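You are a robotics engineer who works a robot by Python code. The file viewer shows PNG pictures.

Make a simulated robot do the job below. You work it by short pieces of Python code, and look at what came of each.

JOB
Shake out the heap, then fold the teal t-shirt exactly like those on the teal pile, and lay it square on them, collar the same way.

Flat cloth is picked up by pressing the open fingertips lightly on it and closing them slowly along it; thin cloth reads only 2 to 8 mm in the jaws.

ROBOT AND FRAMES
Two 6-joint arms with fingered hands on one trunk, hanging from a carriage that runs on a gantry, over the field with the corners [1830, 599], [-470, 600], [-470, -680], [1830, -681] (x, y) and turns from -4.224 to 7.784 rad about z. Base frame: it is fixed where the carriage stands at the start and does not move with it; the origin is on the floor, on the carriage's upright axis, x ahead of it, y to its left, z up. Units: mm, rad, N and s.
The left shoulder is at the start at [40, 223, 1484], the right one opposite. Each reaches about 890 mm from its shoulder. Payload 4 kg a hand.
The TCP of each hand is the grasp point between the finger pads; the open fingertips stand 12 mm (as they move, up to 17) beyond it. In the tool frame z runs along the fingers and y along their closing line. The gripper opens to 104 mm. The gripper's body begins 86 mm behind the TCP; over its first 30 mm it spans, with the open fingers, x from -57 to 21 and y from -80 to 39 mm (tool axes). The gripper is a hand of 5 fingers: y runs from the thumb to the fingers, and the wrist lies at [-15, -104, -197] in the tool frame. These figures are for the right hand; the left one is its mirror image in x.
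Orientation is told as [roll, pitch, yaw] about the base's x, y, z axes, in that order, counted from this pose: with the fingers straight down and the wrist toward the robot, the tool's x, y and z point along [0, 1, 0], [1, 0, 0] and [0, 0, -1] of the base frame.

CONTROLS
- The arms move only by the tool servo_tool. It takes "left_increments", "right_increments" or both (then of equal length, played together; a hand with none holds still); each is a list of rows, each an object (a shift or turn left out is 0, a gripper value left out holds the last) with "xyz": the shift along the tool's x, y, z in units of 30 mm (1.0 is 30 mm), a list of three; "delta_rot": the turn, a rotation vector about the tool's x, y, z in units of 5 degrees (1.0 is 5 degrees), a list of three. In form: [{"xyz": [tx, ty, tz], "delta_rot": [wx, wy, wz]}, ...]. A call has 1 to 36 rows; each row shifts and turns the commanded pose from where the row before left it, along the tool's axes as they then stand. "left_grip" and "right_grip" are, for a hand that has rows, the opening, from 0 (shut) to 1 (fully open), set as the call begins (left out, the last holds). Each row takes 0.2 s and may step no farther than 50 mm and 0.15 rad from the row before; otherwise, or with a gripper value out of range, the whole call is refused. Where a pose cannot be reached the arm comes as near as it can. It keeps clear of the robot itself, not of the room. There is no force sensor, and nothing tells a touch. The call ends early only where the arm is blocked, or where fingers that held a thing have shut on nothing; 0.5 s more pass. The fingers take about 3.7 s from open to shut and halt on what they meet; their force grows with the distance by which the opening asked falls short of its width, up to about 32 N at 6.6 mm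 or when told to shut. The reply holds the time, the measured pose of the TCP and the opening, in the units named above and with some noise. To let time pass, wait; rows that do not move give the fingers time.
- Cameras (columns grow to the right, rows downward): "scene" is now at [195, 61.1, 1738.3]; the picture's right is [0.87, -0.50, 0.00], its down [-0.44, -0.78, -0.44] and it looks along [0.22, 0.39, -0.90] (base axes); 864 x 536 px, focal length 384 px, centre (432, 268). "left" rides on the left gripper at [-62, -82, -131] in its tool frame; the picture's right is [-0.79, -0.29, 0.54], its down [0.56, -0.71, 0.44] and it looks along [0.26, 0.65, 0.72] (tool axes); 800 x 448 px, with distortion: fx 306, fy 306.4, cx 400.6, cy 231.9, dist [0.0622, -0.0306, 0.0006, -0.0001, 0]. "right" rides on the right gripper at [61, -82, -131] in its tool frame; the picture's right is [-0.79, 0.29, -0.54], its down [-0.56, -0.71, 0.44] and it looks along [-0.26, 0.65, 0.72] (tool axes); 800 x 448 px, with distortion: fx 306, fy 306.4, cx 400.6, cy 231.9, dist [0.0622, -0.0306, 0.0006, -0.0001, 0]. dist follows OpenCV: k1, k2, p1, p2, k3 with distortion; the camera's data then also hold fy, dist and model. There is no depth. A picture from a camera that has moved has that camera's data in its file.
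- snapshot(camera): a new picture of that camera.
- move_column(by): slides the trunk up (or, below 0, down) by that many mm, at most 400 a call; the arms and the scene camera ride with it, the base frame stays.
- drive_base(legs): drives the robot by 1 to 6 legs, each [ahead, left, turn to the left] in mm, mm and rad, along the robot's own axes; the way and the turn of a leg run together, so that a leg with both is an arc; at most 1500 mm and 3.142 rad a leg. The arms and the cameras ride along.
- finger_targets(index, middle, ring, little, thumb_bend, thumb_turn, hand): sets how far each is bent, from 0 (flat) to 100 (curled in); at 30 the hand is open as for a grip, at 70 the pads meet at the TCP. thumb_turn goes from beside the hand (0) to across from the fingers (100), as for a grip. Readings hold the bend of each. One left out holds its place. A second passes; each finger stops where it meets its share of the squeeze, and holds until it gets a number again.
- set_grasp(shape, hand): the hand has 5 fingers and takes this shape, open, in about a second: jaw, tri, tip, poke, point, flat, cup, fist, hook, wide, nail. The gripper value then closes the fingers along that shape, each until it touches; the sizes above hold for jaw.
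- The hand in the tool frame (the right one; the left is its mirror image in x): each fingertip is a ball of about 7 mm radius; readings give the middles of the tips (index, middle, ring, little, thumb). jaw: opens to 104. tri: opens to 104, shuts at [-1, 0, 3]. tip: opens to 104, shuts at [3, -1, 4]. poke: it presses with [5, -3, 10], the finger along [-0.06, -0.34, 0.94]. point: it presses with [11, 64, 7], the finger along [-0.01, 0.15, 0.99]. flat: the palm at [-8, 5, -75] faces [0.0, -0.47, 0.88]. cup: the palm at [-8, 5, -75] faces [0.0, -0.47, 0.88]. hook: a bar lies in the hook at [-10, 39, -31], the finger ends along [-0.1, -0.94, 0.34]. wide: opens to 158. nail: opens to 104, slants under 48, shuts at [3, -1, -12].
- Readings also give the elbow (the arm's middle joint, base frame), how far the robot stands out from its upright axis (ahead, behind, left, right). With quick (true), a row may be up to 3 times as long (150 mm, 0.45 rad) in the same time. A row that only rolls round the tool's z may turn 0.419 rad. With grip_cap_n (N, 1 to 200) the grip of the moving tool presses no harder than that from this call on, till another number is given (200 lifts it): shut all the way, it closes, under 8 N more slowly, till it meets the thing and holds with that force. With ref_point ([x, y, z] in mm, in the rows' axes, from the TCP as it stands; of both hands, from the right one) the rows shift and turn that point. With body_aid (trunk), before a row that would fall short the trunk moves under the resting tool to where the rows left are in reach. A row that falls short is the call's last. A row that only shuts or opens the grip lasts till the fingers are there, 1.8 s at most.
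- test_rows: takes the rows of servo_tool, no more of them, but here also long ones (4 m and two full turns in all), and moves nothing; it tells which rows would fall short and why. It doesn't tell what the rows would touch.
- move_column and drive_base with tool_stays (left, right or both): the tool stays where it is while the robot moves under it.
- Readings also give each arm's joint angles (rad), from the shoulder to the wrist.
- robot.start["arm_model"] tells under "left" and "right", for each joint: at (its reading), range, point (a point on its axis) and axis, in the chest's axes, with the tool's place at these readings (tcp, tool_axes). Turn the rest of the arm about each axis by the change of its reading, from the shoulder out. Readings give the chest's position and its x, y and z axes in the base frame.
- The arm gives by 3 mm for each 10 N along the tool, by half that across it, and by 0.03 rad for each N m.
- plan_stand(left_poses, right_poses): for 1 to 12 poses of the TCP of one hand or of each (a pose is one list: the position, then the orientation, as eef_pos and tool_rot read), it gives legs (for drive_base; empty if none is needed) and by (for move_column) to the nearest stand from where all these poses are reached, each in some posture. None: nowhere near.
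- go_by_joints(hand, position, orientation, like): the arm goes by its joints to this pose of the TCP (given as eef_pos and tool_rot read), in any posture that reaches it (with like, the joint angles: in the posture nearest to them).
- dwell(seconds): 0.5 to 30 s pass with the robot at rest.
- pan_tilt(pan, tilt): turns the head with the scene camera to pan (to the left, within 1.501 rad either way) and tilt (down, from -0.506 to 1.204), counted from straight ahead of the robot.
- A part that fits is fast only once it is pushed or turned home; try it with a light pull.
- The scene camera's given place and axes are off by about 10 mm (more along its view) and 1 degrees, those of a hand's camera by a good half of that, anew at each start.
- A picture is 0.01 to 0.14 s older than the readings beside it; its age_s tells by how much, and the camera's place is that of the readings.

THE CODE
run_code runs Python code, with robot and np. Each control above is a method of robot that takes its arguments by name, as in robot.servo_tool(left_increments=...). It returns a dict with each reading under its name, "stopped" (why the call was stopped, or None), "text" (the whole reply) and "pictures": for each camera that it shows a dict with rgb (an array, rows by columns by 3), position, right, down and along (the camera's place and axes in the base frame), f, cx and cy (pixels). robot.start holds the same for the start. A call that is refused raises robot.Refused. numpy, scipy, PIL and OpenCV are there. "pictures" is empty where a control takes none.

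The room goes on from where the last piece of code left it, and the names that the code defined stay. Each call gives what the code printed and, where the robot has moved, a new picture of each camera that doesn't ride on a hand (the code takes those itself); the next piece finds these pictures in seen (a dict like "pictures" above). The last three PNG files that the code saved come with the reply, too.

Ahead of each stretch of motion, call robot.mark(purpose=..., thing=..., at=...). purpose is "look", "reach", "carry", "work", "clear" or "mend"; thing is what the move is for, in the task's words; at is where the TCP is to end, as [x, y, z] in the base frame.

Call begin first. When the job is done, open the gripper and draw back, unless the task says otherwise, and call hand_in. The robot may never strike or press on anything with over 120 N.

Request:
begin()

```text
The code runs in /workdir/runs/start0.
time_s: 0.0
left_eef_pos: [402.5, 471.0, 1077.5]
left_tool_rot: [0.004, 0.0, -0.002]
left_finger_gap: 103.8
left_shape: jaw
left_bend: [30.0, 30.0, 30.0, 30.0, 30.0, 98.0]
left_fingertips: [[-10.6, 57.0, 2.7], [9.9, 58.7, 3.9], [30.5, 59.1, 0.4], [55.1, 55.1, -17.7], [-0.3, -59.4, 1.9]]
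left_joint angles: [-0.661, 1.333, 0.0, 2.04, 0.471, -0.586, 0.918]
left_elbow: [14.0, 557.0, 1401.0]
right_eef_pos: [592.1, -424.8, 1117.1]
right_tool_rot: [-0.002, 0.0, 0.0]
right_finger_gap: 103.8
right_shape: jaw
right_bend: [30.0, 30.0, 30.0, 30.0, 30.0, 98.0]
right_fingertips: [[12.0, 57.8, 2.7], [-9.9, 59.7, 4.1], [-30.1, 59.1, 0.1], [-55.0, 55.0, -18.2], [0.0, -59.6, 1.5]]
right_joint angles: [0.419, 0.428, 0.0, 1.581, 0.426, -1.354, 0.003]
right_elbow: [195.0, -366.0, 1211.0]
trunk travel left (down, up): [-657.0, 143.0]
robot x, y, heading: [0.3, 0.2, -0.001]
stands out: [670.0, 90.0, 630.0, 490.0]
chest position: [0.0, -0.0, 1484.1]
chest axes: [[1.0, 0.0, 0.0], [0.0, 1.0, 0.0], [0.0, 0.0, 1.0]]
head pan, tilt: [1.051, 1.112]
at 0 s; pictures: scene
```

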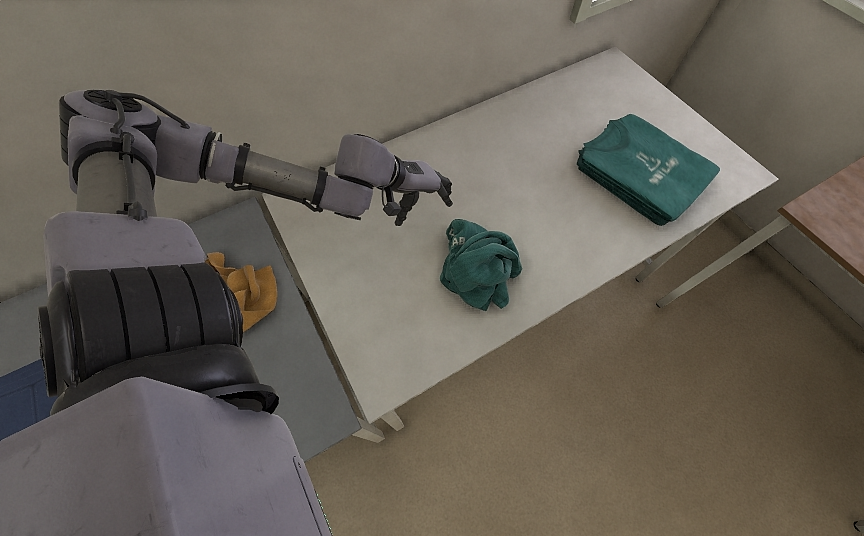

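```python
import json
s=robot.start
for k,v in s.items():
    if k not in('pictures','text'): print(k, v)
for k,v in s['pictures'].items():
    print(k,{a:b for a,b in v.items() if a!='rgb'})
from PIL import Image
for c in ['left','right','scene']:
    r=robot.snapshot(camera=c)
    p=r['pictures'][c]
    print(c,{a:b for a,b in p.items() if a!='rgb'})
    Image.fromarray(p['rgb']).save(f'{c}0.png')
print([m for m in dir(robot) if not m.startswith('_')])
```

```text
stopped None
time_s 0.0
left_eef_pos [402.5, 471.0, 1077.5]
left_tool_rot [0.004, 0.0, -0.002]
left_finger_gap 103.8
left_shape jaw
left_bend [30.0, 30.0, 30.0, 30.0, 30.0, 98.0]
left_fingertips [[-10.6, 57.0, 2.7], [9.9, 58.7, 3.9], [30.5, 59.1, 0.4], [55.1, 55.1, -17.7], [-0.3, -59.4, 1.9]]
left_joint angles [-0.661, 1.333, 0.0, 2.04, 0.471, -0.586, 0.918]
left_elbow [14.0, 557.0, 1401.0]
right_eef_pos [592.1, -424.8, 1117.1]
right_tool_rot [-0.002, 0.0, 0.0]
right_finger_gap 103.8
right_shape jaw
right_bend [30.0, 30.0, 30.0, 30.0, 30.0, 98.0]
right_fingertips [[12.0, 57.8, 2.7], [-9.9, 59.7, 4.1], [-30.1, 59.1, 0.1], [-55.0, 55.0, -18.2], [0.0, -59.6, 1.5]]
right_joint angles [0.419, 0.428, 0.0, 1.581, 0.426, -1.354, 0.003]
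right_elbow [195.0, -366.0, 1211.0]
trunk travel left (down, up) [-657.0, 143.0]
robot x, y, heading [0.3, 0.2, -0.001]
stands out [670.0, 90.0, 630.0, 490.0]
chest position [0.0, -0.0, 1484.1]
chest axes [[1.0, 0.0, 0.0], [0.0, 1.0, 0.0], [0.0, 0.0, 1.0]]
head pan, tilt [1.051, 1.112]
arm_model {'left': {'at': [-0.66218, 1.33256, 0.0, 2.04099, 0.47176, -0.5873, 0.91839], 'range': [[-1.15192, 2.96706], [-0.40143, 2.56563], [0.0, 0.0], [0.03491, 2.51327], [-2.86234, 2.86234], [-2.00713, 2.00713], [-3.00197, 3.00197]], 'point': [[40.0, 152.4, 0.0], [40.0, 223.0, 0.0], [25.0, 323.3, -19.2], [13.9, 557.4, -82.6], [96.8, 540.1, -141.9], [298.1, 485.4, -209.3], [331.2, 485.5, -253.2]], 'axis': [[0.0, -1.0, 0.0], [0.7886, 0.0, -0.6149], [0.0, 0.0, 0.0], [-0.5975, -0.236, -0.7663], [-0.7688, 0.4402, 0.4639], [-0.6358, -0.6039, -0.4806], [-0.602, -0.0017, 0.7985]], 'slides': [False, False, False, False, False, False, False], 'tcp': [402.5, 471.0, -406.6], 'tool_axes': [[0.0022, 1.0, 0.0038], [1.0, -0.0022, 0.0002], [0.0002, 0.0038, -1.0]]}, 'right': {'at': [0.41975, 0.4283, 0.0, 1.58179, 0.42656, -1.35507, 0.00419], 'range': [[-1.15192, 2.96706], [-0.40143, 2.56563], [0.0, 0.0], [0.03491, 2.51327], [-2.86234, 2.86234], [-2.00713, 2.00713], [-3.00197, 3.00197]], 'point': [[40.0, -152.3, 0.0], [40.0, -223.0, 0.0], [78.3, -265.9, -85.7], [195.2, -365.9, -273.5], [296.6, -378.0, -257.3], [487.7, -439.6, -169.6], [520.8, -439.7, -213.6]], 'axis': [[0.0, -1.0, 0.0], [-0.9132, 0.0, -0.4075], [0.0, 0.0, 0.0], [-0.1693, -0.9097, 0.3793], [0.9091, 0.0046, 0.4166], [0.0034, -1.0, 0.0035], [0.6015, -0.0007, -0.7989]], 'slides': [False, False, False, False, False, False, False], 'tcp': [592.1, -424.8, -366.9], 'tool_axes': [[-0.0001, 1.0, -0.001], [1.0, 0.0001, -0.0004], [-0.0004, -0.001, -1.0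]]}}
scene {'position': array([ 195. ,   61.1, 1738.3]), 'right': array([ 0.8682, -0.4963,  0.    ]), 'down': array([-0.4447, -0.778 , -0.4438]), 'along': array([ 0.2203,  0.3853, -0.8961]), 'f': 383.5, 'cx': 432.0, 'cy': 268.0, 'age_s': 0.026}
right {'position': array([ 509. , -363.7, 1247.7]), 'right': array([ 0.2895, -0.7885,  0.5426]), 'down': array([-0.7068, -0.5583, -0.4344]), 'along': array([ 0.6455, -0.2578, -0.7189]), 'f': 306.0, 'cx': 400.6, 'cy': 231.9, 'fy': 306.4, 'dist': array([ 0.0622, -0.0306,  0.0006, -0.0001,  0.    ]), 'model': 'radial', 'age_s': 0.028}
left {'position': array([ 320.1,  409. , 1208.8]), 'right': array([-0.2912, -0.7858, -0.5457]), 'down': array([-0.7051,  0.5617, -0.4327]), 'along': array([ 0.6465,  0.2588, -0.7176]), 'f': 306.0, 'cx': 400.6, 'cy': 231.9, 'fy': 306.4, 'dist': array([ 0.0622, -0.0306,  0.0006, -0.0001,  0.    ]), 'model': 'radial', 'age_s': 0.035}
left {'position': array([ 320.1,  409. , 1208.8]), 'right': array([-0.2912, -0.7858, -0.5457]), 'down': array([-0.7051,  0.5617, -0.4327]), 'along': array([ 0.6465,  0.2588, -0.7176]), 'f': 306.0, 'cx': 400.6, 'cy': 231.9, 'fy': 306.4, 'dist': array([ 0.0622, -0.0306,  0.0006, -0.0001,  0.    ]), 'model': 'radial', 'age_s': 0.035}
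right {'position': array([ 509. , -363.7, 1247.7]), 'right': array([ 0.2895, -0.7885,  0.5426]), 'down': array([-0.7068, -0.5583, -0.4344]), 'along': array([ 0.6455, -0.2578, -0.7189]), 'f': 306.0, 'cx': 400.6, 'cy': 231.9, 'fy': 306.4, 'dist': array([ 0.0622, -0.0306,  0.0006, -0.0001,  0.    ]), 'model': 'radial', 'age_s': 0.028}
scene {'position': array([ 195. ,   61.1, 1738.3]), 'right': array([ 0.8682, -0.4963,  0.    ]), 'down': array([-0.4447, -0.778 , -0.4438]), 'along': array([ 0.2203,  0.3853, -0.8961]), 'f': 383.5, 'cx': 432.0, 'cy': 268.0, 'age_s': 0.026}
['Refused', 'start']
at 0 s; pictures: left0.png, right0.png, scene0.png
```

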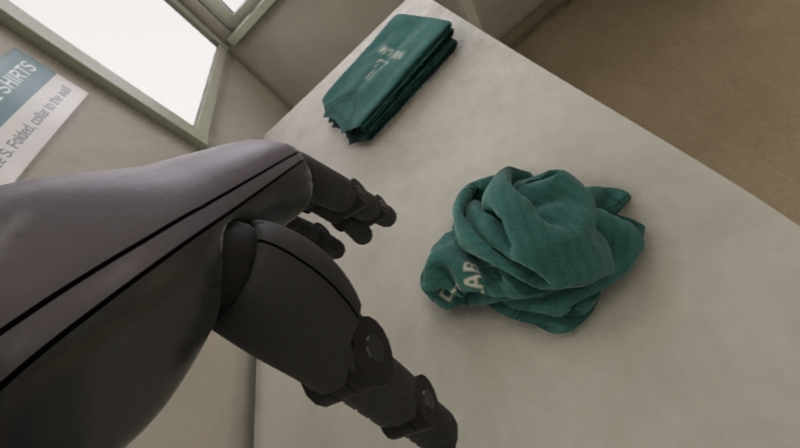

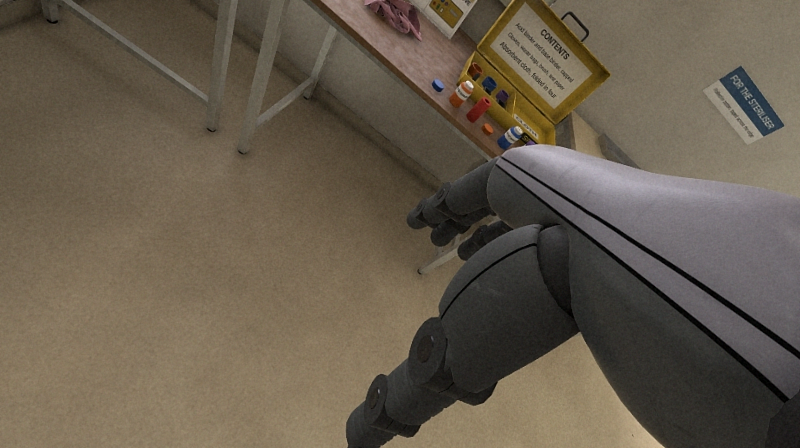

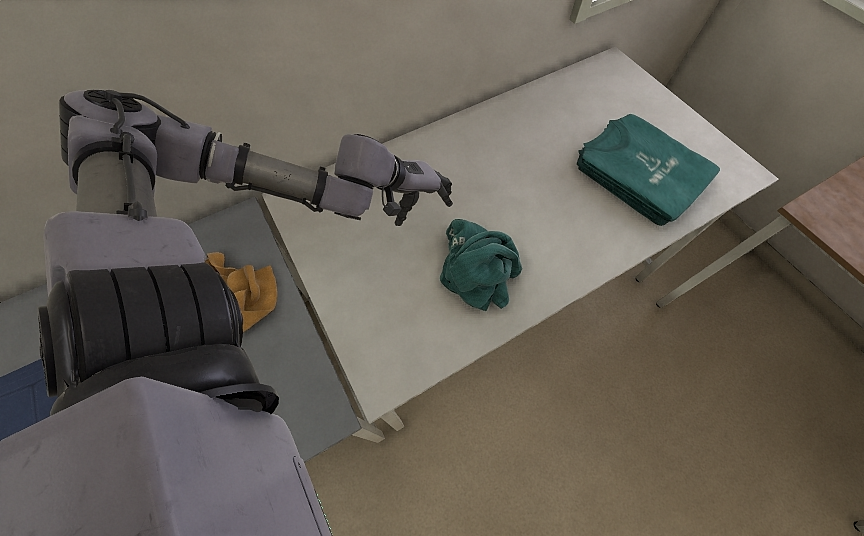

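```python
import cv2
from PIL import Image
from scipy.spatial.transform import Rotation as Rot
def ray(p,u,v):
    if 'dist' in p and p['dist'] is not None:
        K=np.array([[p['f'],0,p['cx']],[0,p.get('fy',p['f']),p['cy']],[0,0,1.]])
        x,y=cv2.undistortPoints(np.array([[[u,v]]],float),K,np.array(p['dist'],float))[0,0]
    else:
        x=(u-p['cx'])/p['f']; y=(v-p['cy'])/p['f']
    d=x*np.array(p['right'])+y*np.array(p['down'])+np.array(p['along'])
    return np.array(p['position'],float),d/np.linalg.norm(d)
def onz(p,u,v,z):
    o,d=ray(p,u,v); return o+d*(z-o[2])/d[2]
def tri(*obs):
    A=np.zeros((3,3));b=np.zeros(3);rs=[]
    for p,u,v in obs:
        o,d=ray(p,u,v);M=np.eye(3)-np.outer(d,d);A+=M;b+=M@o;rs.append((o,M))
    X=np.linalg.solve(A,b)
    return X,[float(np.linalg.norm(M@(X-o))) for o,M in rs]
def proj(p,X):
    X=np.atleast_2d(np.array(X,float))-np.array(p['position'])
    c=np.stack([X@np.array(p['right']),X@np.array(p['down']),X@np.array(p['along'])],1)
    x=c[:,0]/c[:,2];y=c[:,1]/c[:,2]
    if 'dist' in p and p['dist'] is not None:
        k1,k2,p1,p2,k3=p['dist'];r2=x*x+y*y;f=1+k1*r2+k2*r2*r2+k3*r2**3
        x,y=x*f+2*p1*x*y+p2*(r2+2*x*x),y*f+p1*(r2+2*y*y)+2*p2*x*y
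    return np.stack([x*p['f']+p['cx'],y*p.get('fy',p['f'])+p['cy']],1)
def snap(c):
    return robot.snapshot(camera=c)['pictures'][c]
def crop(p,box,s,name):
    im=Image.fromarray(p['rgb']).crop(box); im=im.resize((im.width*s,im.height*s),Image.BICUBIC); im.save(name)
S0=snap('scene');L0=snap('left')
crop(S0,(540,30,800,250),4,'a.png');crop(L0,(230,0,490,180),4,'b.png');crop(S0,(410,190,560,330),6,'c.png')
```

```text
at 0 s; pictures: a.png, b.png, c.png
```

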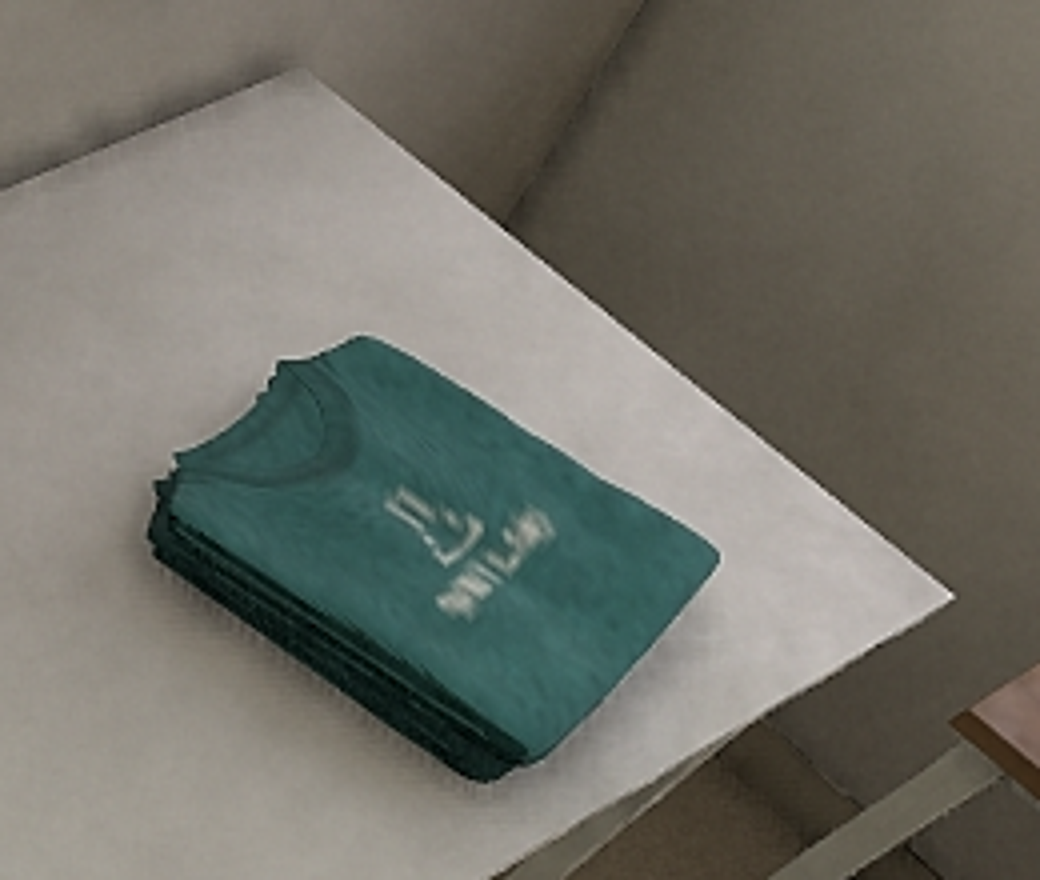

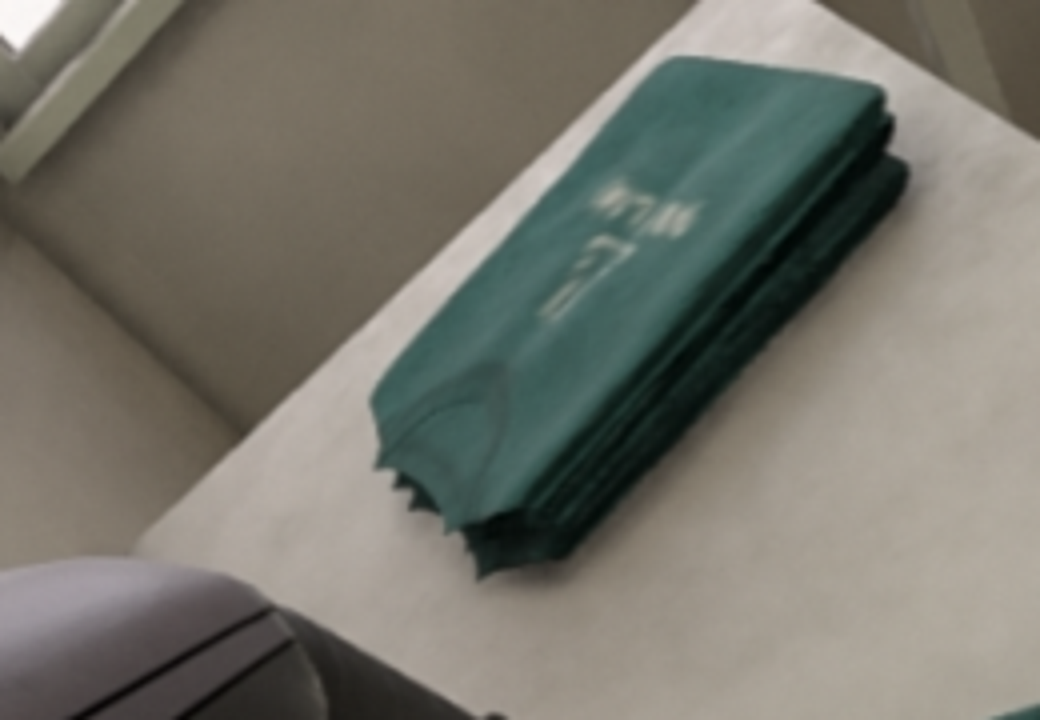

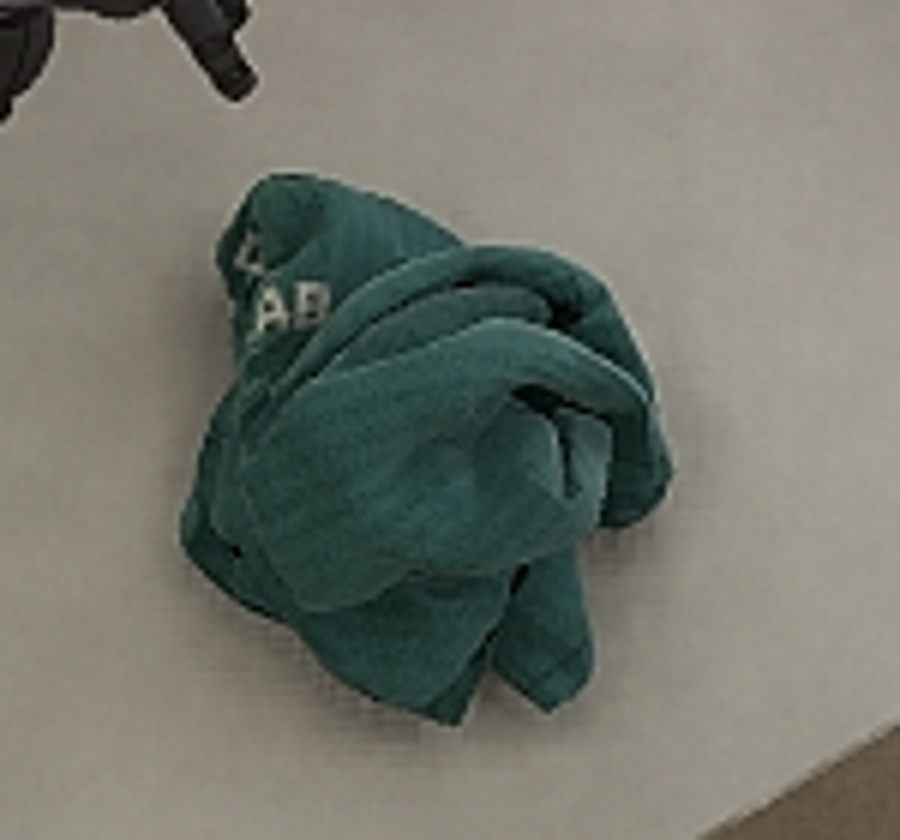

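```python
def A(x,y): return (540+x/4-0.5+0.125,30+y/4-0.5+0.125)
def B(x,y): return (230+x/4-0.5+0.125,y/4-0.5+0.125)
def C(x,y): return (410+x/6-0.42,190+y/6-0.42)
for n,a,b in [('tablefar',(302,67),(130,545)),('collarR',(279,361),(378,468)),('collarL',(175,455),(449,533)),('cornerR',(720,555),(672,57)),('cornerL',(535,762),(884,92)),('botL',(487,782),(908,168)),('shR',(365,336),(372,402))]:
    print(n,tri((S0,*A(*a)),(L0,*B(*b))))
print('AB',tri((S0,*C(285,310)),(L0,472,276)))
print('tip',tri((S0,*C(549,712)),(L0,631,197)))
print('tip2',tri((S0,*C(458,725)),(L0,645,227)))
for z in (720,750,780,800,850):
    print(z,[onz(S0,u,v,z).round() for u,v in [(778,179),(616,47),(370,423),(262,196)]])
    print('   ',[onz(L0,u,v,z).round() for u,v in [(434,0),(799,219),(263,136),(255,440)]])
```

```text
tablefar (array([1486.62780072,  923.4844411 ,  810.56160728]), [3.684297288734477, 3.684297288734336])
collarR (array([1174.89257859,  623.00587357,  842.47590741]), [1.7733819707565934, 1.7733819707566048])
collarL (array([1036.76308099,  586.26118662,  842.90666533]), [1.2778631214870684, 1.2778631214871732])
cornerR (array([1310.77463379,  302.52947209,  853.46172064]), [2.630554164318243, 2.6305541643179877])
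cornerL (array([1062.74994009,  240.68093948,  851.29118263]), [0.1972172072394126, 0.1972172072394958])
botL (array([1052.48960461,  250.23782382,  816.04312804]), [2.4965568680908135, 2.4965568680908565])
shR (array([1249.30247563,  608.08684912,  847.6039238 ]), [0.5421192389342847, 0.5421192389337341])
AB (array([502.93017974, 469.4440247 , 866.95587751]), [2.554485555911225, 2.554485555911265])
tip (array([512.93205033, 269.39144188, 815.90174275]), [4.809378274839455, 4.809378274839559])
tip2 (array([475.21945085, 283.93720164, 815.99830507]), [5.6329256944893356, 5.6329256944894555])
720 [array([1616.,  213.,  720.]), array([1615., 1008.,  720.]), array([101., 204., 720.]), array([  93., 1002.,  720.])]
    [array([1539.,  151.,  720.]), array([427., 140., 720.]), array([1737., 1028.,  720.]), array([ 526., 1056.,  720.])]
750 [array([1574.,  208.,  750.]), array([1573.,  980.,  750.]), array([103., 200., 750.]), array([ 96., 975., 750.])]
    [array([1464.,  167.,  750.]), array([420., 156., 750.]), array([1650.,  990.,  750.]), array([ 513., 1016.,  750.])]
780 [array([1532.,  204.,  780.]), array([1532.,  952.,  780.]), array([106., 196., 780.]), array([ 99., 947., 780.])]
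    [array([1389.,  183.,  780.]), array([414., 173., 780.]), array([1563.,  952.,  780.]), array([500., 976., 780.])]
800 [array([1504.,  201.,  800.]), array([1504.,  934.,  800.]), array([108., 193., 800.]), array([101., 929., 800.])]
    [array([1339.,  194.,  800.]), array([409., 184., 800.]), array([1505.,  927.,  800.]), array([492., 950., 800.])]
850 [array([1435.,  193.,  850.]), array([1434.,  887.,  850.]), array([113., 186., 850.]), array([106., 882., 850.])]
    [array([1215.,  220.,  850.]), array([398., 212., 850.]), array([1361.,  863.,  850.]), array([471., 884., 850.])]
at 0 s; pictures: none, as the robot has not moved
```

```python
from scipy.optimize import least_squares
AM=robot.start['arm_model']
R0=np.array([[0,1,0],[1,0,0],[0,0,-1.]]).T
def Rof(rpy): return Rot.from_euler('xyz',rpy).as_matrix()@R0
def rpyof(R): return Rot.from_matrix(R@R0.T).as_euler('xyz')
JI=[0,1,3,4,5,6]
def rodr(a,t):
    K=np.array([[0,-a[2],a[1]],[a[2],0,-a[0]],[-a[1],a[0],0]]);return np.eye(3)+np.sin(t)*K+(1-np.cos(t))*K@K
def fk(h,q,full=False):
    m=AM[h];R=np.eye(3);t=np.zeros(3);pts=[];axs=[]
    for i,j in enumerate(JI):
        a=np.array(m['axis'][j]);a=a/np.linalg.norm(a);p=np.array(m['point'][j])
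        pts.append(R@p+t);axs.append(R@a)
        Rj=rodr(a,q[i]-m['at'][j]);t=R@(p-Rj@p)+t;R=R@Rj
    P=R@np.array(m['tcp'])+t;RR=R@np.array(m['tool_axes']).T
    return (P,RR,pts,axs) if full else (P,RR)
LO={h:np.array([AM[h]['range'][j][0] for j in JI]) for h in AM};HI={h:np.array([AM[h]['range'][j][1] for j in JI]) for h in AM}
def ik(h,P,R,q0,it=60):
    q=np.array(q0,float)
    for k in range(it):
        p,r,pts,axs=fk(h,q,True)
        e=np.r_[P-p,200*Rot.from_matrix(R@r.T).as_rotvec()]
        if np.linalg.norm(e)<0.2:break
        J=np.array([np.r_[np.cross(a,p-o),200*a] for a,o in zip(axs,pts)]).T
        dq=J.T@np.linalg.solve(J@J.T+100*np.eye(6),e)
        dq*=min(1,0.3/np.abs(dq).max());q=np.clip(q+dq,LO[h],HI[h])
    return q,np.linalg.norm(e)
Q0={h:np.array([AM[h]['at'][j] for j in JI]) for h in AM}
# reach map in chest frame, fingers down
for dz in (-670,-520,-400,-200,0):
  for yaw in (0,0.8,1.57):
    print('dz',dz,'yaw(in)',yaw)
    for x in range(800,199,-100):
        s=''
        for y in range(-600,301,100):
            q,e=ik('right',np.array([x,y,dz]),Rof([0,0,yaw]),Q0['right'])
            s+=' #' if e<1 else ' .'
        print(x,s)
```

```text
dz -670 yaw(in) 0
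800  . . . . . . . . . .
700  . . . . . . . . . .
600  . . . . # . . . . .
500  . # # # # # . . . .
400  # # # # # # . . . .
300  # # # # # . . . . .
200  # # # # # . . . . .
dz -670 yaw(in) 0.8
800  . . . . . . . . . .
700  . . . . . . . . . .
600  . . . . . . . . . .
500  . . . # # # # . . .
400  . # # # # # . . . .
300  . # # # # # . . . .
200  # # # # # # . . . .
dz -670 yaw(in) 1.57
800  . . . . . . . . . .
700  . . . . . . . . . .
600  . . . . . . . . . .
500  . . . . . . . . . .
400  . . # # # # # . . .
300  . # # # # # # . . .
200  . # # # # # . . . .
dz -520 yaw(in) 0
800  . . . . . . . . . .
700  . . . # # # . . . .
600  . # # # # # . . . .
500  # # # # # . . . . .
400  # # # # # . . . . .
300  # # # # # . . . . .
200  . . # # . . . . . .
dz -520 yaw(in) 0.8
800  . . . . . . . . . .
700  . . . . . . . . . .
600  . . # # # # # . . .
500  . # # # # # . . . .
400  # # # # # # . . . .
300  # # # # # . . . . .
200  # . . # # . . . . .
dz -520 yaw(in) 1.57
800  . . . . . . . . . .
700  . . . . . . . . . .
600  . . . . # # . . . .
500  . . # # # # # . . .
400  . # # # # # . . . .
300  # # # # # # . . . .
200  # # # # # # . . . .
dz -400 yaw(in) 0
800  . . . . . . . . . .
700  . # # # # # . . . .
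600  # # # # # . . . . .
500  # # # # # . . . . .
400  . . # # . . . . . .
300  . . . . . . . . . .
200  . . . . . . . . . .
dz -400 yaw(in) 0.8
800  . . . . . . . . . .
700  . . . # # # # . . .
600  . # # # # # . . . .
500  # # # # # # . . . .
400  # # # # # . . . . .
300  . . . # . . . . . .
200  . . . . . . . . . .
dz -400 yaw(in) 1.57
800  . . . . . . . . . .
700  . . . . . . . . . .
600  . . . # # # # . . .
500  . # # # # # . . . .
400  # # # # . . . . . .
300  # . # # # . . . . .
200  . . . . . . . . . .
dz -200 yaw(in) 0
800  . . . . # . . . . .
700  . # # # # # . . . .
600  # # # # # . . . . .
500  # # # . . . . . . .
400  . . . . . . . . . .
300  . . . . . . . . . .
200  . . . . . . . . . .
dz -200 yaw(in) 0.8
800  . . . . . . . . . .
700  . . # # # # # . . .
600  . # # # # # . . . .
500  # # # # . . . . . .
400  . . . # . . . . . .
300  . . . . . . . . . .
200  . . . . . . . . . .
dz -200 yaw(in) 1.57
800  . . . . . . . . . .
700  . . . . . . . . . .
600  . . . . . . . . . .
500  . . . . . . . . . .
400  . # # # . . . . . .
300  . . . . . . . . . .
200  . . . . . . . . . .
dz 0 yaw(in) 0
800  . . . . . . . . . .
700  . # # # # # . . . .
600  # # . . . . . . . .
500  # . . . . . . . . .
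400  . . # . . . . . . .
300  . . . . . . . . . .
200  . . . . . . . . . .
dz 0 yaw(in) 0.8
800  . . . . . . . . . .
700  . . . # # # # . . .
600  . . . . . . . . . .
500  . . . . . . . . . .
400  # # # . . . . . . .
300  . . . . . . . . . .
200  . . . . . . . . . .
dz 0 yaw(in) 1.57
800  . . . . . . . . . .
700  . . . . . . . . . .
600  . . . . . . . . . .
500  . . . . . . . . . .
400  . . . . . . . . . .
300  # . # # # . . . . .
200  . . . . . . . . . .
at 0 s; pictures: none, as the robot has not moved
```

```python
ST={}
def upd(r):
    global ST
    ST=r
    if r.get('stopped'): print('STOPPED',r['stopped'])
    return r
def show(r=None):
    r=r or ST
    for k in ['time_s','left_eef_pos','left_tool_rot','left_finger_gap','right_eef_pos','right_tool_rot','right_finger_gap','robot x, y, heading','chest position','trunk travel left (down, up)']:
        print(k,r.get(k),end='; ')
    print()
def leg_to(x,y,th):
    X,Y,H=ST['robot x, y, heading'];d=th-H
    v=np.array([x-X,y-Y]);a=-(H+d/2);v=np.array([[np.cos(a),-np.sin(a)],[np.sin(a),np.cos(a)]])@v
    if abs(d)>1e-3: v=v/(2*np.sin(d/2)/d)
    return [float(v[0]),float(v[1]),float(d)]
upd(robot.start)
robot.mark(purpose='reach',thing='heap (teal t-shirt)',at=[210,300,1077])
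lg=leg_to(660,-100,np.pi/2);print(lg)
r=upd(robot.drive_base(legs=[lg]));show()
r=upd(robot.pan_tilt(pan=0,tilt=1.15));print(r['text'])
```

```text
[439.78873006957946, -596.6858164031257, 1.5717963267948964]
time_s 4.4; left_eef_pos [170.2, 301.6, 1077.5]; left_tool_rot [0.003, 0.0, 1.583]; left_finger_gap 103.8; right_eef_pos [1063.1, 504.1, 1116.9]; right_tool_rot [0.0, 0.0, 1.585]; right_finger_gap 103.8; robot x, y, heading [646.8, -91.0, 1.584]; chest position [647.1, -94.0, 1484.1]; trunk travel left (down, up) [-657.0, 143.0]; 
time_s: 6.1
left_eef_pos: [170.7, 301.8, 1077.5]
left_tool_rot: [0.003, 0.0, 1.583]
left_finger_gap: 103.8
left_shape: jaw
left_bend: [30.0, 30.0, 30.0, 30.0, 30.0, 98.0]
left_fingertips: [[-10.6, 57.0, 2.7], [9.9, 58.7, 3.9], [30.5, 59.1, 0.4], [55.1, 55.1, -17.7], [-0.3, -59.4, 1.9]]
left_joint angles: [-0.661, 1.333, 0.0, 2.04, 0.471, -0.586, 0.918]
left_elbow: [90.0, -88.0, 1401.0]
right_eef_pos: [1063.6, 504.5, 1117.1]
right_tool_rot: [-0.002, 0.0, 1.585]
right_finger_gap: 103.8
right_shape: jaw
right_bend: [30.0, 30.0, 30.0, 30.0, 30.0, 98.0]
right_fingertips: [[12.0, 57.8, 2.7], [-9.9, 59.7, 4.1], [-30.1, 59.1, 0.1], [-55.0, 55.0, -18.2], [0.0, -59.6, 1.5]]
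right_joint angles: [0.421, 0.428, 0.0, 1.581, 0.426, -1.354, 0.003]
right_elbow: [1010.0, 107.0, 1211.0]
trunk travel left (down, up): [-657.0, 143.0]
robot x, y, heading: [647.1, -90.9, 1.584]
stands out: [670.0, 90.0, 630.0, 490.0]
chest position: [647.5, -93.8, 1484.1]
chest axes: [[-0.0147, 0.9999, 0.0], [-0.9999, -0.0147, 0.0], [0.0, 0.0, 1.0]]
head pan, tilt: [0.002, 1.148]
at 6 s; pictures: scene
```

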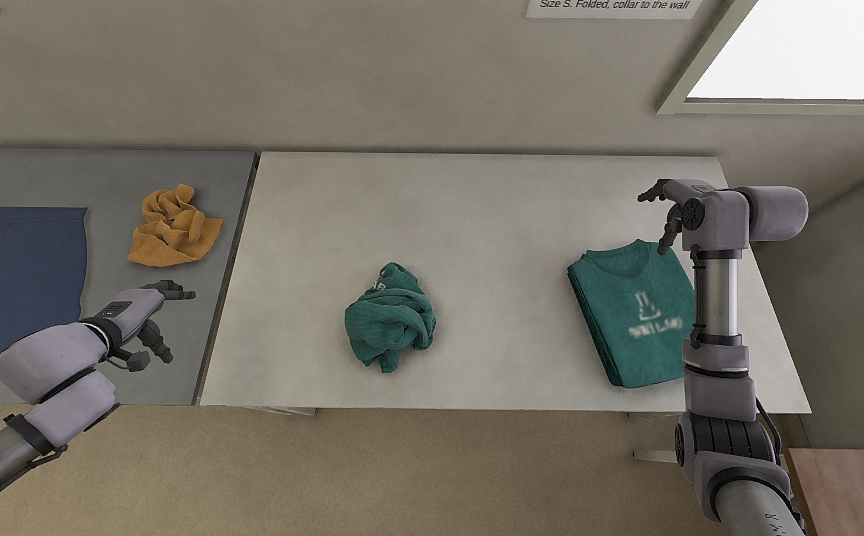

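```python
S1=snap('scene');L1=snap('left');R1=snap('right')
print({a:b for a,b in S1.items() if a!='rgb'})
Image.fromarray(L1['rgb']).resize((1200,672),Image.BICUBIC).save('a.png');Image.fromarray(R1['rgb']).resize((1200,672),Image.BICUBIC).save('b.png');crop(S1,(320,245,460,385),7,'c.png')
for n,a,b in [('farR',(616,47),(718,157)),('nearR',(778,179),(811,413)),('nearL',(370,423),(200,405))]:
    print(n,tri((S0,*a),(S1,*b)))
```

```text
{'position': array([ 644.1,  133.2, 1735.7]), 'right': array([0.9999, 0.0158, 0.    ]), 'down': array([ 0.0144, -0.9123, -0.4092]), 'along': array([-0.0064,  0.4092, -0.9124]), 'f': 383.5, 'cx': 432.0, 'cy': 268.0, 'age_s': 0.04}
farR (array([1517.58228502,  945.03876234,  791.21747449]), [2.3484819869661133, 2.3484819869663505])
nearR (array([1521.07495418,  203.36842924,  787.93002875]), [0.7908789126111312, 0.7908789126111049])
nearL (array([107.24187862, 195.97015364, 797.06592451]), [2.640740013519021, 2.6407400135190775])
at 6 s; pictures: a.png, b.png, c.png
```

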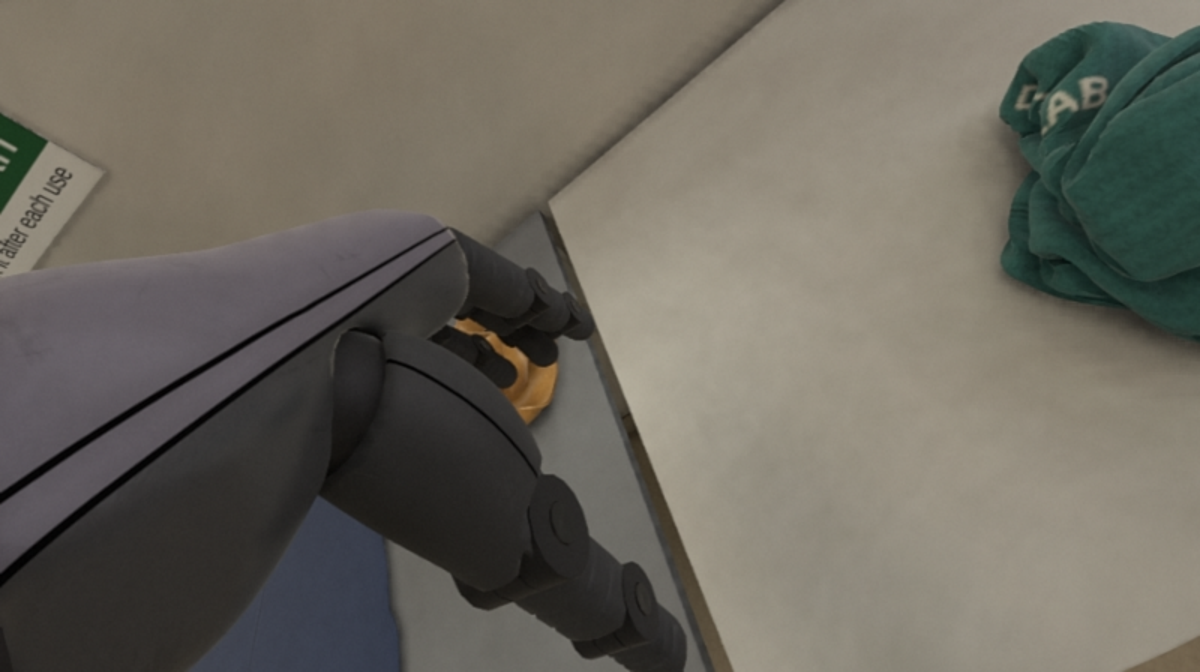

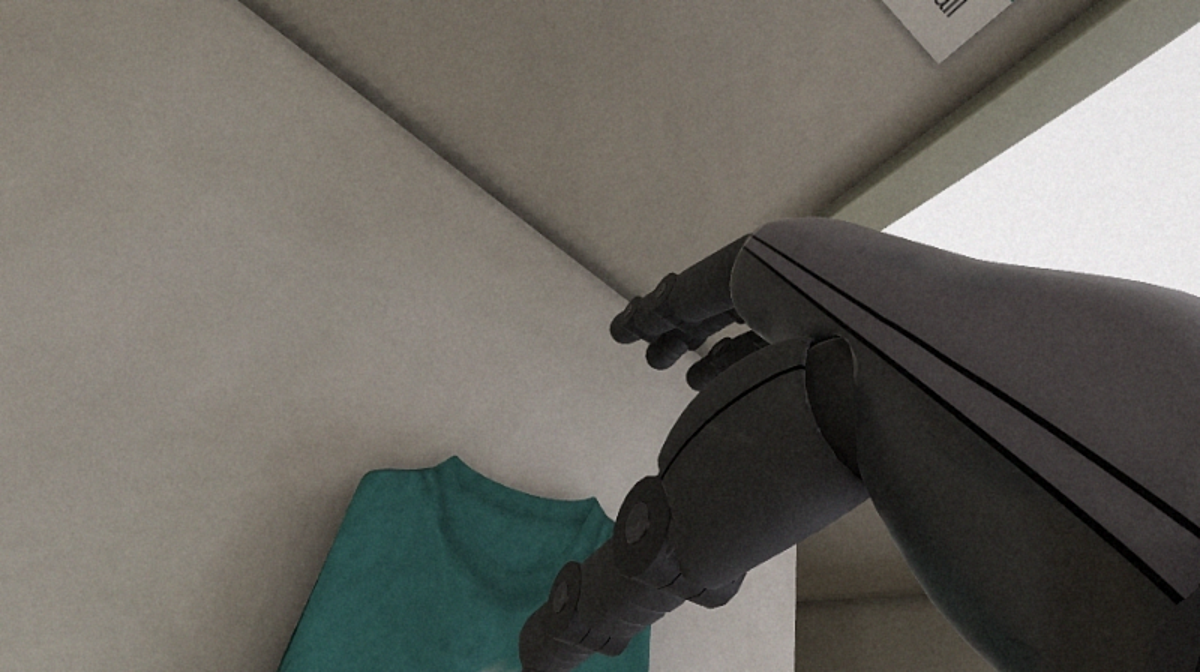

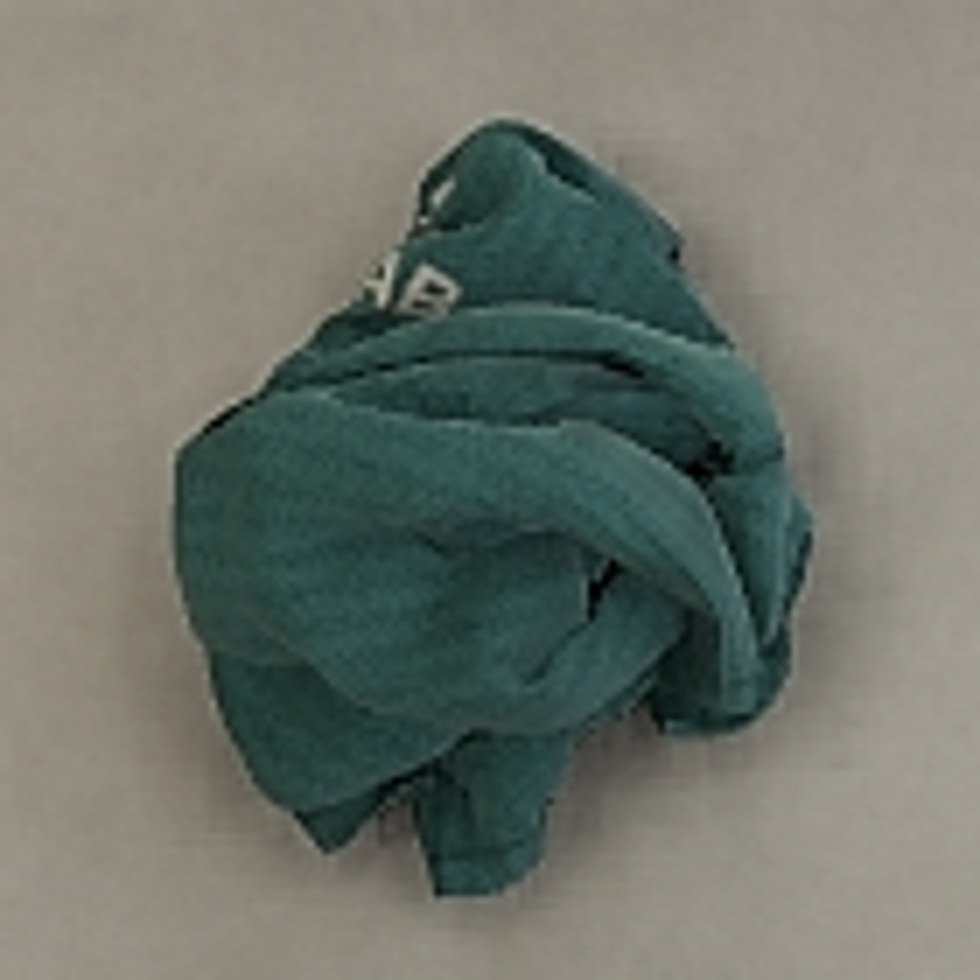

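```python
def pose(h,r=None):
    r=r or ST
    return np.array(r[h+'_eef_pos'],float),Rof(r[h+'_tool_rot'])
def tips(h,r=None):
    r=r or ST
    P,R=pose(h,r);return P+np.array(r[h+'_fingertips'])@R.T
ST1=ST;ST0=robot.start
from PIL import ImageDraw
def panel(p,pts,box,s):
    im=Image.fromarray(np.clip(p['rgb'].astype(float)**0.7*255**0.3*1.2,0,255).astype(np.uint8)).crop(box); im=im.resize((im.width*s,im.height*s),Image.BICUBIC)
    d=ImageDraw.Draw(im)
    for i,(u,v) in enumerate(proj(p,pts)):
        x=(u+.5-box[0])*s;y=(v+.5-box[1])*s;d.ellipse([x-2,y-2,x+2,y+2],fill='red');d.text((x+4,y),str(i),fill='yellow')
    return im
def hcat(ims,name):
    W=sum(i.width for i in ims);H=max(i.height for i in ims);o=Image.new('RGB',(W,H));x=0
    for i in ims:o.paste(i,(x,0));x+=i.width
    o.save(name)
hcat([panel(S0,tips('left',ST0),(385,165,465,235),6),panel(S1,tips('left',ST1),(135,275,205,375),6),panel(S1,tips('right',ST1),(630,175,690,265),6)],'a.png')
hcat([panel(L1,tips('left',ST1),(320,180,480,448),4),panel(R1,tips('right',ST1),(330,180,490,448),4)],'b.png')
print(proj(S0,tips('left',ST0)),proj(S1,tips('left',ST1)),proj(S1,tips('right',ST1)),proj(L1,tips('left',ST1)),proj(R1,tips('right',ST1)))
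```

```text
[[446.97487124 204.43378444]
 [442.73278621 197.52994774]
 [438.07527029 189.62623853]
 [430.77145705 176.89729243]
 [395.44288906 223.74051535]] [[179.45598191 299.76757476]
 [168.86426989 299.05645363]
 [156.38341867 298.15303224]
 [135.12695386 296.77612317]
 [154.33574674 364.57341229]] [[646.30852599 199.98625482]
 [657.05520007 199.57681152]
 [668.75245399 198.65144329]
 [688.06949989 194.88506472]
 [668.12424059 254.35587961]] [[390.07561889 214.47944454]
 [366.75768512 231.08202102]
 [340.50844614 245.31780909]
 [294.26609957 259.40487492]
 [445.44897877 420.80833553]] [[413.4084932  212.6247482 ]
 [438.15012004 230.3009545 ]
 [464.16472885 244.88911926]
 [511.27137457 259.13336311]
 [362.36667801 421.57204492]]
at 6 s; pictures: a.png, b.png
```

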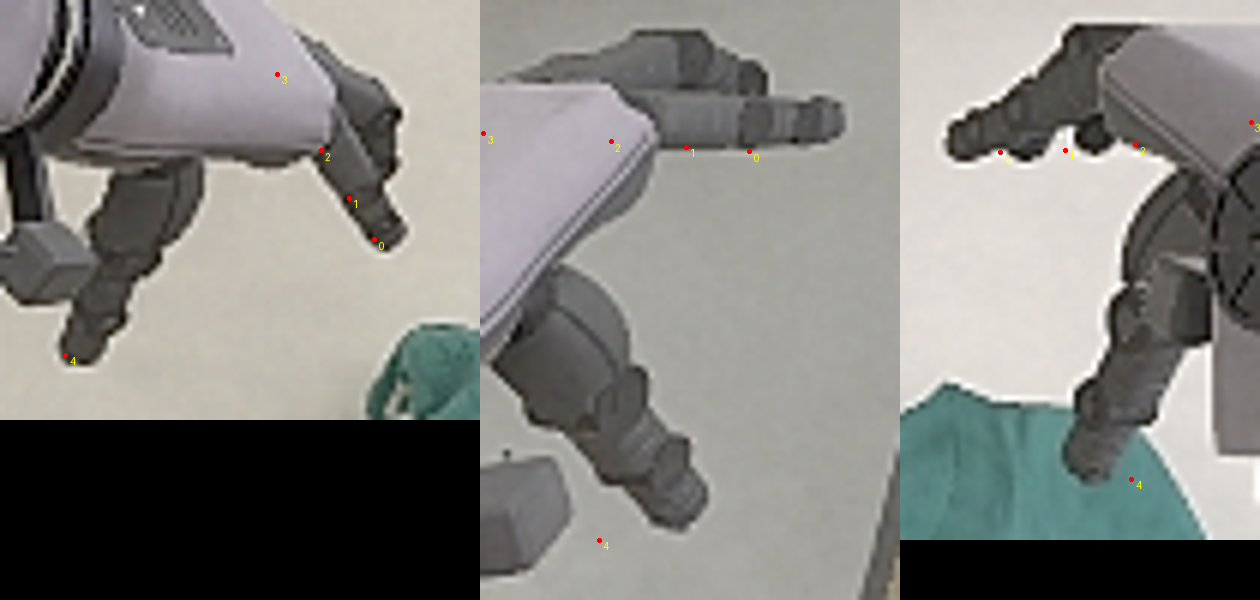

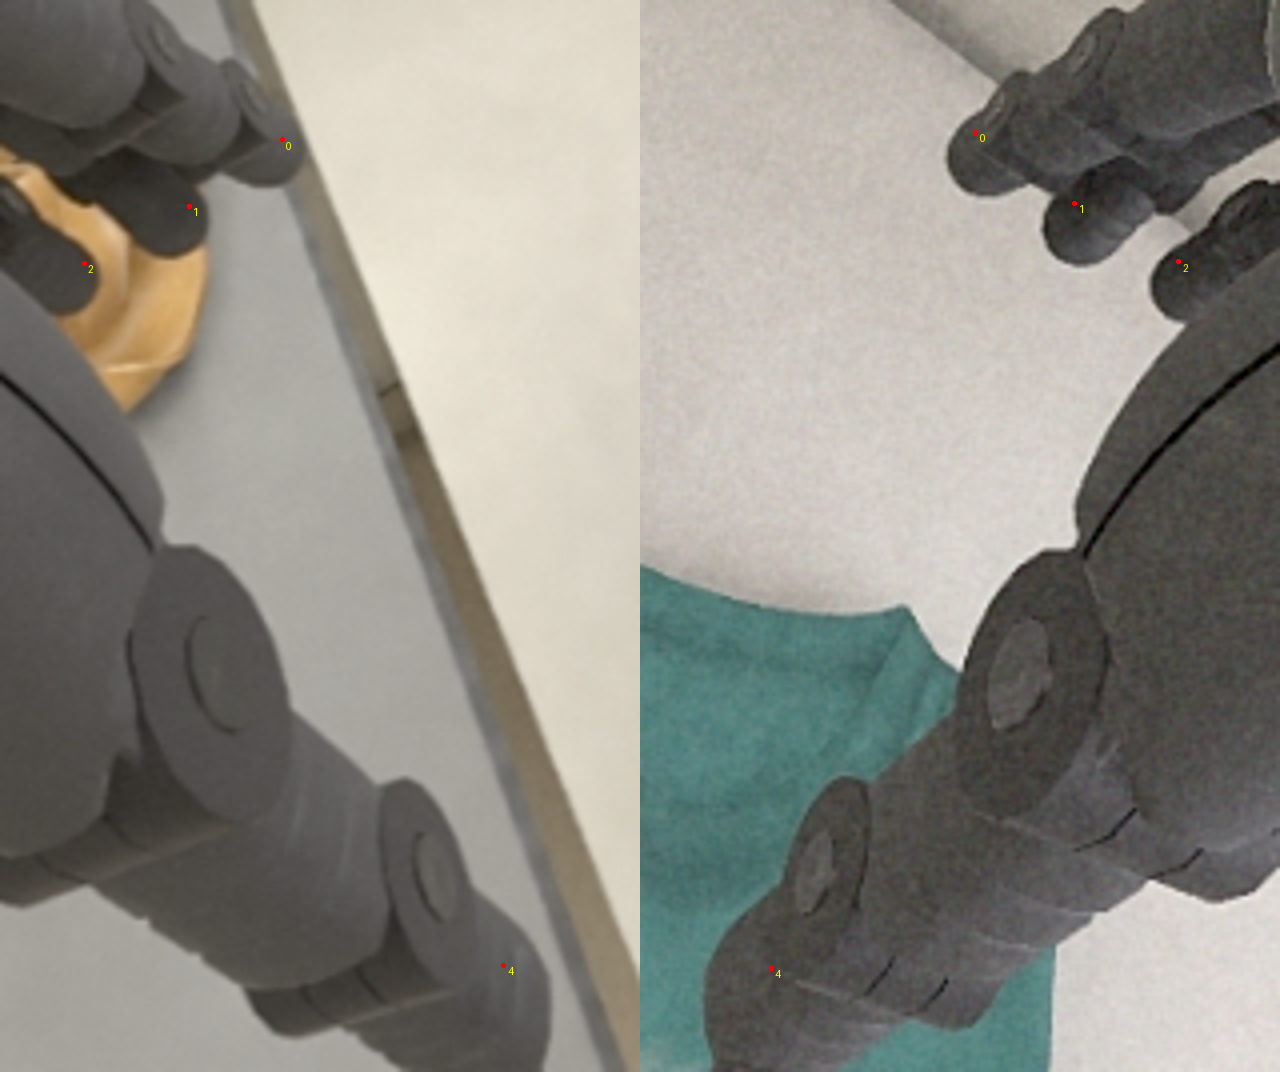

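```python
from scipy.ndimage import map_coordinates, gaussian_filter
def edgepts(p,a,b,n=12,w=4,sign=0):
    g=gaussian_filter(p['rgb'].astype(float).mean(2),0.6);a=np.array(a,float);b=np.array(b,float)
    d=(b-a)/np.linalg.norm(b-a);nn=np.array([-d[1],d[0]]);out=[]
    for t in np.linspace(0.04,0.96,n):
        c=a+(b-a)*t;s=np.arange(-w,w+.01,0.1)
        pr=np.mean([map_coordinates(g,[(c[1]+k*d[1]+s*nn[1]),(c[0]+k*d[0]+s*nn[0])],order=3,mode='nearest') for k in(-2,0,2)],0)
        gr=np.gradient(pr);i=np.argmax(np.abs(gr) if sign==0 else gr*sign);out.append(c+s[i]*nn)
    return np.array(out)
def corr(p,c):
    M=np.array([p['right'],p['down'],p['along']]).T
    M2=M@Rot.from_rotvec(c[3:6]).as_matrix()
    q=dict(p);q['position']=np.array(p['position'])+M@c[:3];q['right'],q['down'],q['along']=M2.T
    if len(c)>6:
        q['f']=p['f']*(1+c[6]);
        if 'fy' in p:q['fy']=p['fy']*(1+c[6])
    return q
# edges: 0 near,1 right,2 far,3 left ; walk so that the table is on the picture's right hand (normal points into the table)
EDG=[('scene',S0,0,edgepts(S0,(778,179),(370,423),sign=1)),('scene',S0,1,edgepts(S0,(616,47),(778,179),sign=1)),('scene',S0,2,edgepts(S0,(390,139),(616,47),sign=1)),('scene',S0,3,edgepts(S0,(370,423),(262,196),sign=1)),
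('scene',S1,0,edgepts(S1,(680,411),(200,405),sign=1)),('scene',S1,0,edgepts(S1,(811,413),(770,413),n=3,sign=1)),('scene',S1,1,edgepts(S1,(750,246),(811,413),sign=1)),('scene',S1,2,edgepts(S1,(262,151),(718,157),sign=1)),('scene',S1,3,edgepts(S1,(200,405),(262,151),sign=1)),
('left',L0,0,edgepts(L0,(436,1),(797,220),w=6,sign=1)),('left',L0,1,edgepts(L0,(265,134),(404,1),sign=1)),('left',L0,2,edgepts(L0,(254,445),(256,365),n=6,sign=1)),
('left',L1,2,edgepts(L1,(367,135),(522,1),sign=1)),('left',L1,3,edgepts(L1,(487,445),(367,137),w=3,sign=1)),('left',L1,0,edgepts(L1,(797,424),(750,446),n=4,sign=1)),
('right',R1,2,edgepts(R1,(163,1),(416,198),sign=1)),('right',R1,1,edgepts(R1,(531,365),(530,446),n=6,sign=1))]
tl0=tips('left',ST0);tl=tips('left',ST1);tr=tips('right',ST1)
KN=[('scene',S0,tl0[0],(449.2,202.8)),('scene',S0,tl0[4],(398.2,222.0)),('scene',S1,tl[0],(191.7,294.3)),('scene',S1,tl[4],(168,358.2)),('scene',S1,tr[0],(640.7,198)),('scene',S1,tr[4],(661,251)),('scene',S1,tr[1],(650.5,197.8)),
('left',L1,tl[0],(386.5,217.3)),('left',L1,tl[1],(362.3,234.5)),('left',L1,tl[2],(335.3,249)),('right',R1,tr[0],(415.8,219)),('right',R1,tr[1],(440,236.8)),('right',R1,tr[2],(466.8,250.8))]
def C1(x,y): return (320+x/7-0.5,245+y/7-0.5)
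SH=[[('scene',S0,A(279,361)),('left',L0,B(378,468)),('right',R1,(397,331)),('scene',S1,(638.3,238.7))],
    [('scene',S0,A(175,455)),('left',L0,B(449,533)),('right',R1,(303.3,303.5)),('scene',S1,(587.5,249.5))],
    [('scene',S0,C(458,725)),('scene',S1,C1(329,853))],[('scene',S0,C(549,712)),('scene',S1,C1(436,896))],
    [('scene',S0,C(308,303)),('scene',S1,C1(430,292)),('left',L1,(728.5,61))]]
def resid(x):
    cs={'scene':x[0:6],'left':x[6:12],'right':x[12:18]};z,x0,x1,y0,y1,a=x[18:24];res=[]
    ca,sa=np.cos(a),np.sin(a);cache={}
    def cc(c,p):
        if id(p) not in cache: cache[id(p)]=corr(p,cs[c])
        return cache[id(p)]
    for c,p,e,pts in EDG:
        q=cc(c,p)
        for u,v in pts:
            X=onz(q,u,v,z);d=np.linalg.norm(X-q['position']);X=X[:2]-[800,560];X=np.array([ca*X[0]+sa*X[1],-sa*X[0]+ca*X[1]])+[800,560]
            res.append([X[1]-y0,X[0]-x1,X[1]-y1,X[0]-x0][e]/d*q['f']*(0.25 if e==2 else 0.6))
    for c,p,X,uv in KN: res+=list(proj(cc(c,p),X)[0]-uv)
    for ob in SH:
        X,_=tri(*[(cc(c,p),*uv) for c,p,uv in ob])
        for c,p,uv in ob: res+=list(proj(cc(c,p),X)[0]-uv)
    res+=list(x[0:6]/[10,10,20,.017,.017,.017])+list(x[6:12]/[5,5,8,.01,.01,.01])+list(x[12:18]/[5,5,8,.01,.01,.01])
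    return np.array(res)
x0=np.r_[np.zeros(18),800,105,1505,195,930,0]
sol=least_squares(resid,x0,loss='soft_l1',x_scale=np.r_[[10,10,10,.01,.01,.01]*3,10,10,10,10,10,.01])
np.set_printoptions(suppress=True,precision=3,linewidth=150)
print(sol.x[:18].reshape(3,6),sol.x[18:]);print(np.sqrt(np.diag(np.linalg.inv(sol.jac.T@sol.jac))));print(sol.fun.round(1))
```

```text
[[ -8.977   7.886 -27.22    0.001   0.005   0.003]
 [  2.823  -0.824   2.465   0.007  -0.001  -0.006]
 [ -0.142  -3.346  -1.101   0.005  -0.007   0.007]] [ 797.914   88.573 1531.744  184.557  946.568   -0.001]
[3.538 2.058 1.294 0.002 0.003 0.002 0.759 0.688 1.99  0.002 0.002 0.003 1.184 1.572 3.161 0.007 0.005 0.005 2.904 1.435 4.864 1.337 3.284 0.003]
[ 0.1 -0.2  0.1 -0.2 -0.2  0.  -0.3 -0.1  0.  -0.1 -0.5  0.2 -0.1 -0.1 -0.1 -0.  -0.   0.  -0.  -0.  -0.   0.   0.1  0.   0.  -0.   0.  -0.   0.
  0.   0.   0.   0.   0.   0.  -0.   0.2  0.3  0.2  0.2  0.1  0.1  0.1  0.2  0.1  0.1  0.   0.1 -0.2 -0.1  0.1 -0.1 -0.3 -0.2 -0.3  0.2 -0.4 -0.2
 -0.   0.2  0.1 -0.  -0.1 -0.  -0.1 -0.  -0.1 -0.  -0.  -0.  -0.  -0.   0.   0.   0.  -0.2 -0.1 -0.2 -0.1 -0.  -0.1  0.  -0.1  0.  -0.1 -0.  -0.1
 -0.  -0.  -0.1 -0.1 -0.1 -0.1 -0.1 -0.1 -0.2 -0.1 -0.1 -0.1  0.3  0.4  0.2  0.2  0.2  0.1  0.1  0.  -0.  -0.1 -0.1 -0.2  0.   0.1  0.1  0.   0.
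  0.  -0.  -0.1 -0.1 -0.  -0.1 -0.2 -0.   0.1  0.1  0.  -0.   0.   0.2  0.2  0.2  0.2  0.2  0.2  0.2  0.1  0.1  0.2  0.2  0.1  0.2  0.1  0.1  0.1
 -0.1 -0.  -0.1 -0.1 -0.2 -0.2 -0.2 -0.4  0.2  0.2  0.2  0.2  0.   0.  -0.  -0.  -0.1 -0.1 -0.1 -0.2 -0.2 -0.3 -0.3 -0.3  0.2  0.   0.3  0.   0.1
  0.  -0.7  0.4  0.7 -0.1 -0.6  1.1 -0.  -0.7 -0.2  0.4  0.3 -0.6  0.3  0.2 -0.5  0.4  0.2 -0.2  0.6 -0.4 -0.1  0.2  0.5 -0.4 -0.3 -0.1  0.3  0.4
 -0.5  0.1  0.1  0.3 -0.2 -0.2  0.1  0.1 -0.8  0.1  0.   0.5 -0.2  0.4  0.1  0.1  0.  -0.2  0.  -0.   0.  -0.   0.2  0.1  0.  -0.1 -0.5 -0.  -0.9
  0.8 -1.4  0.   0.3  0.1  0.6 -0.2  0.3  0.7 -0.1 -0.6 -0.  -0.7 -0.1  0.5 -0.7  0.7]
at 6 s; pictures: none, as the robot has not moved
```

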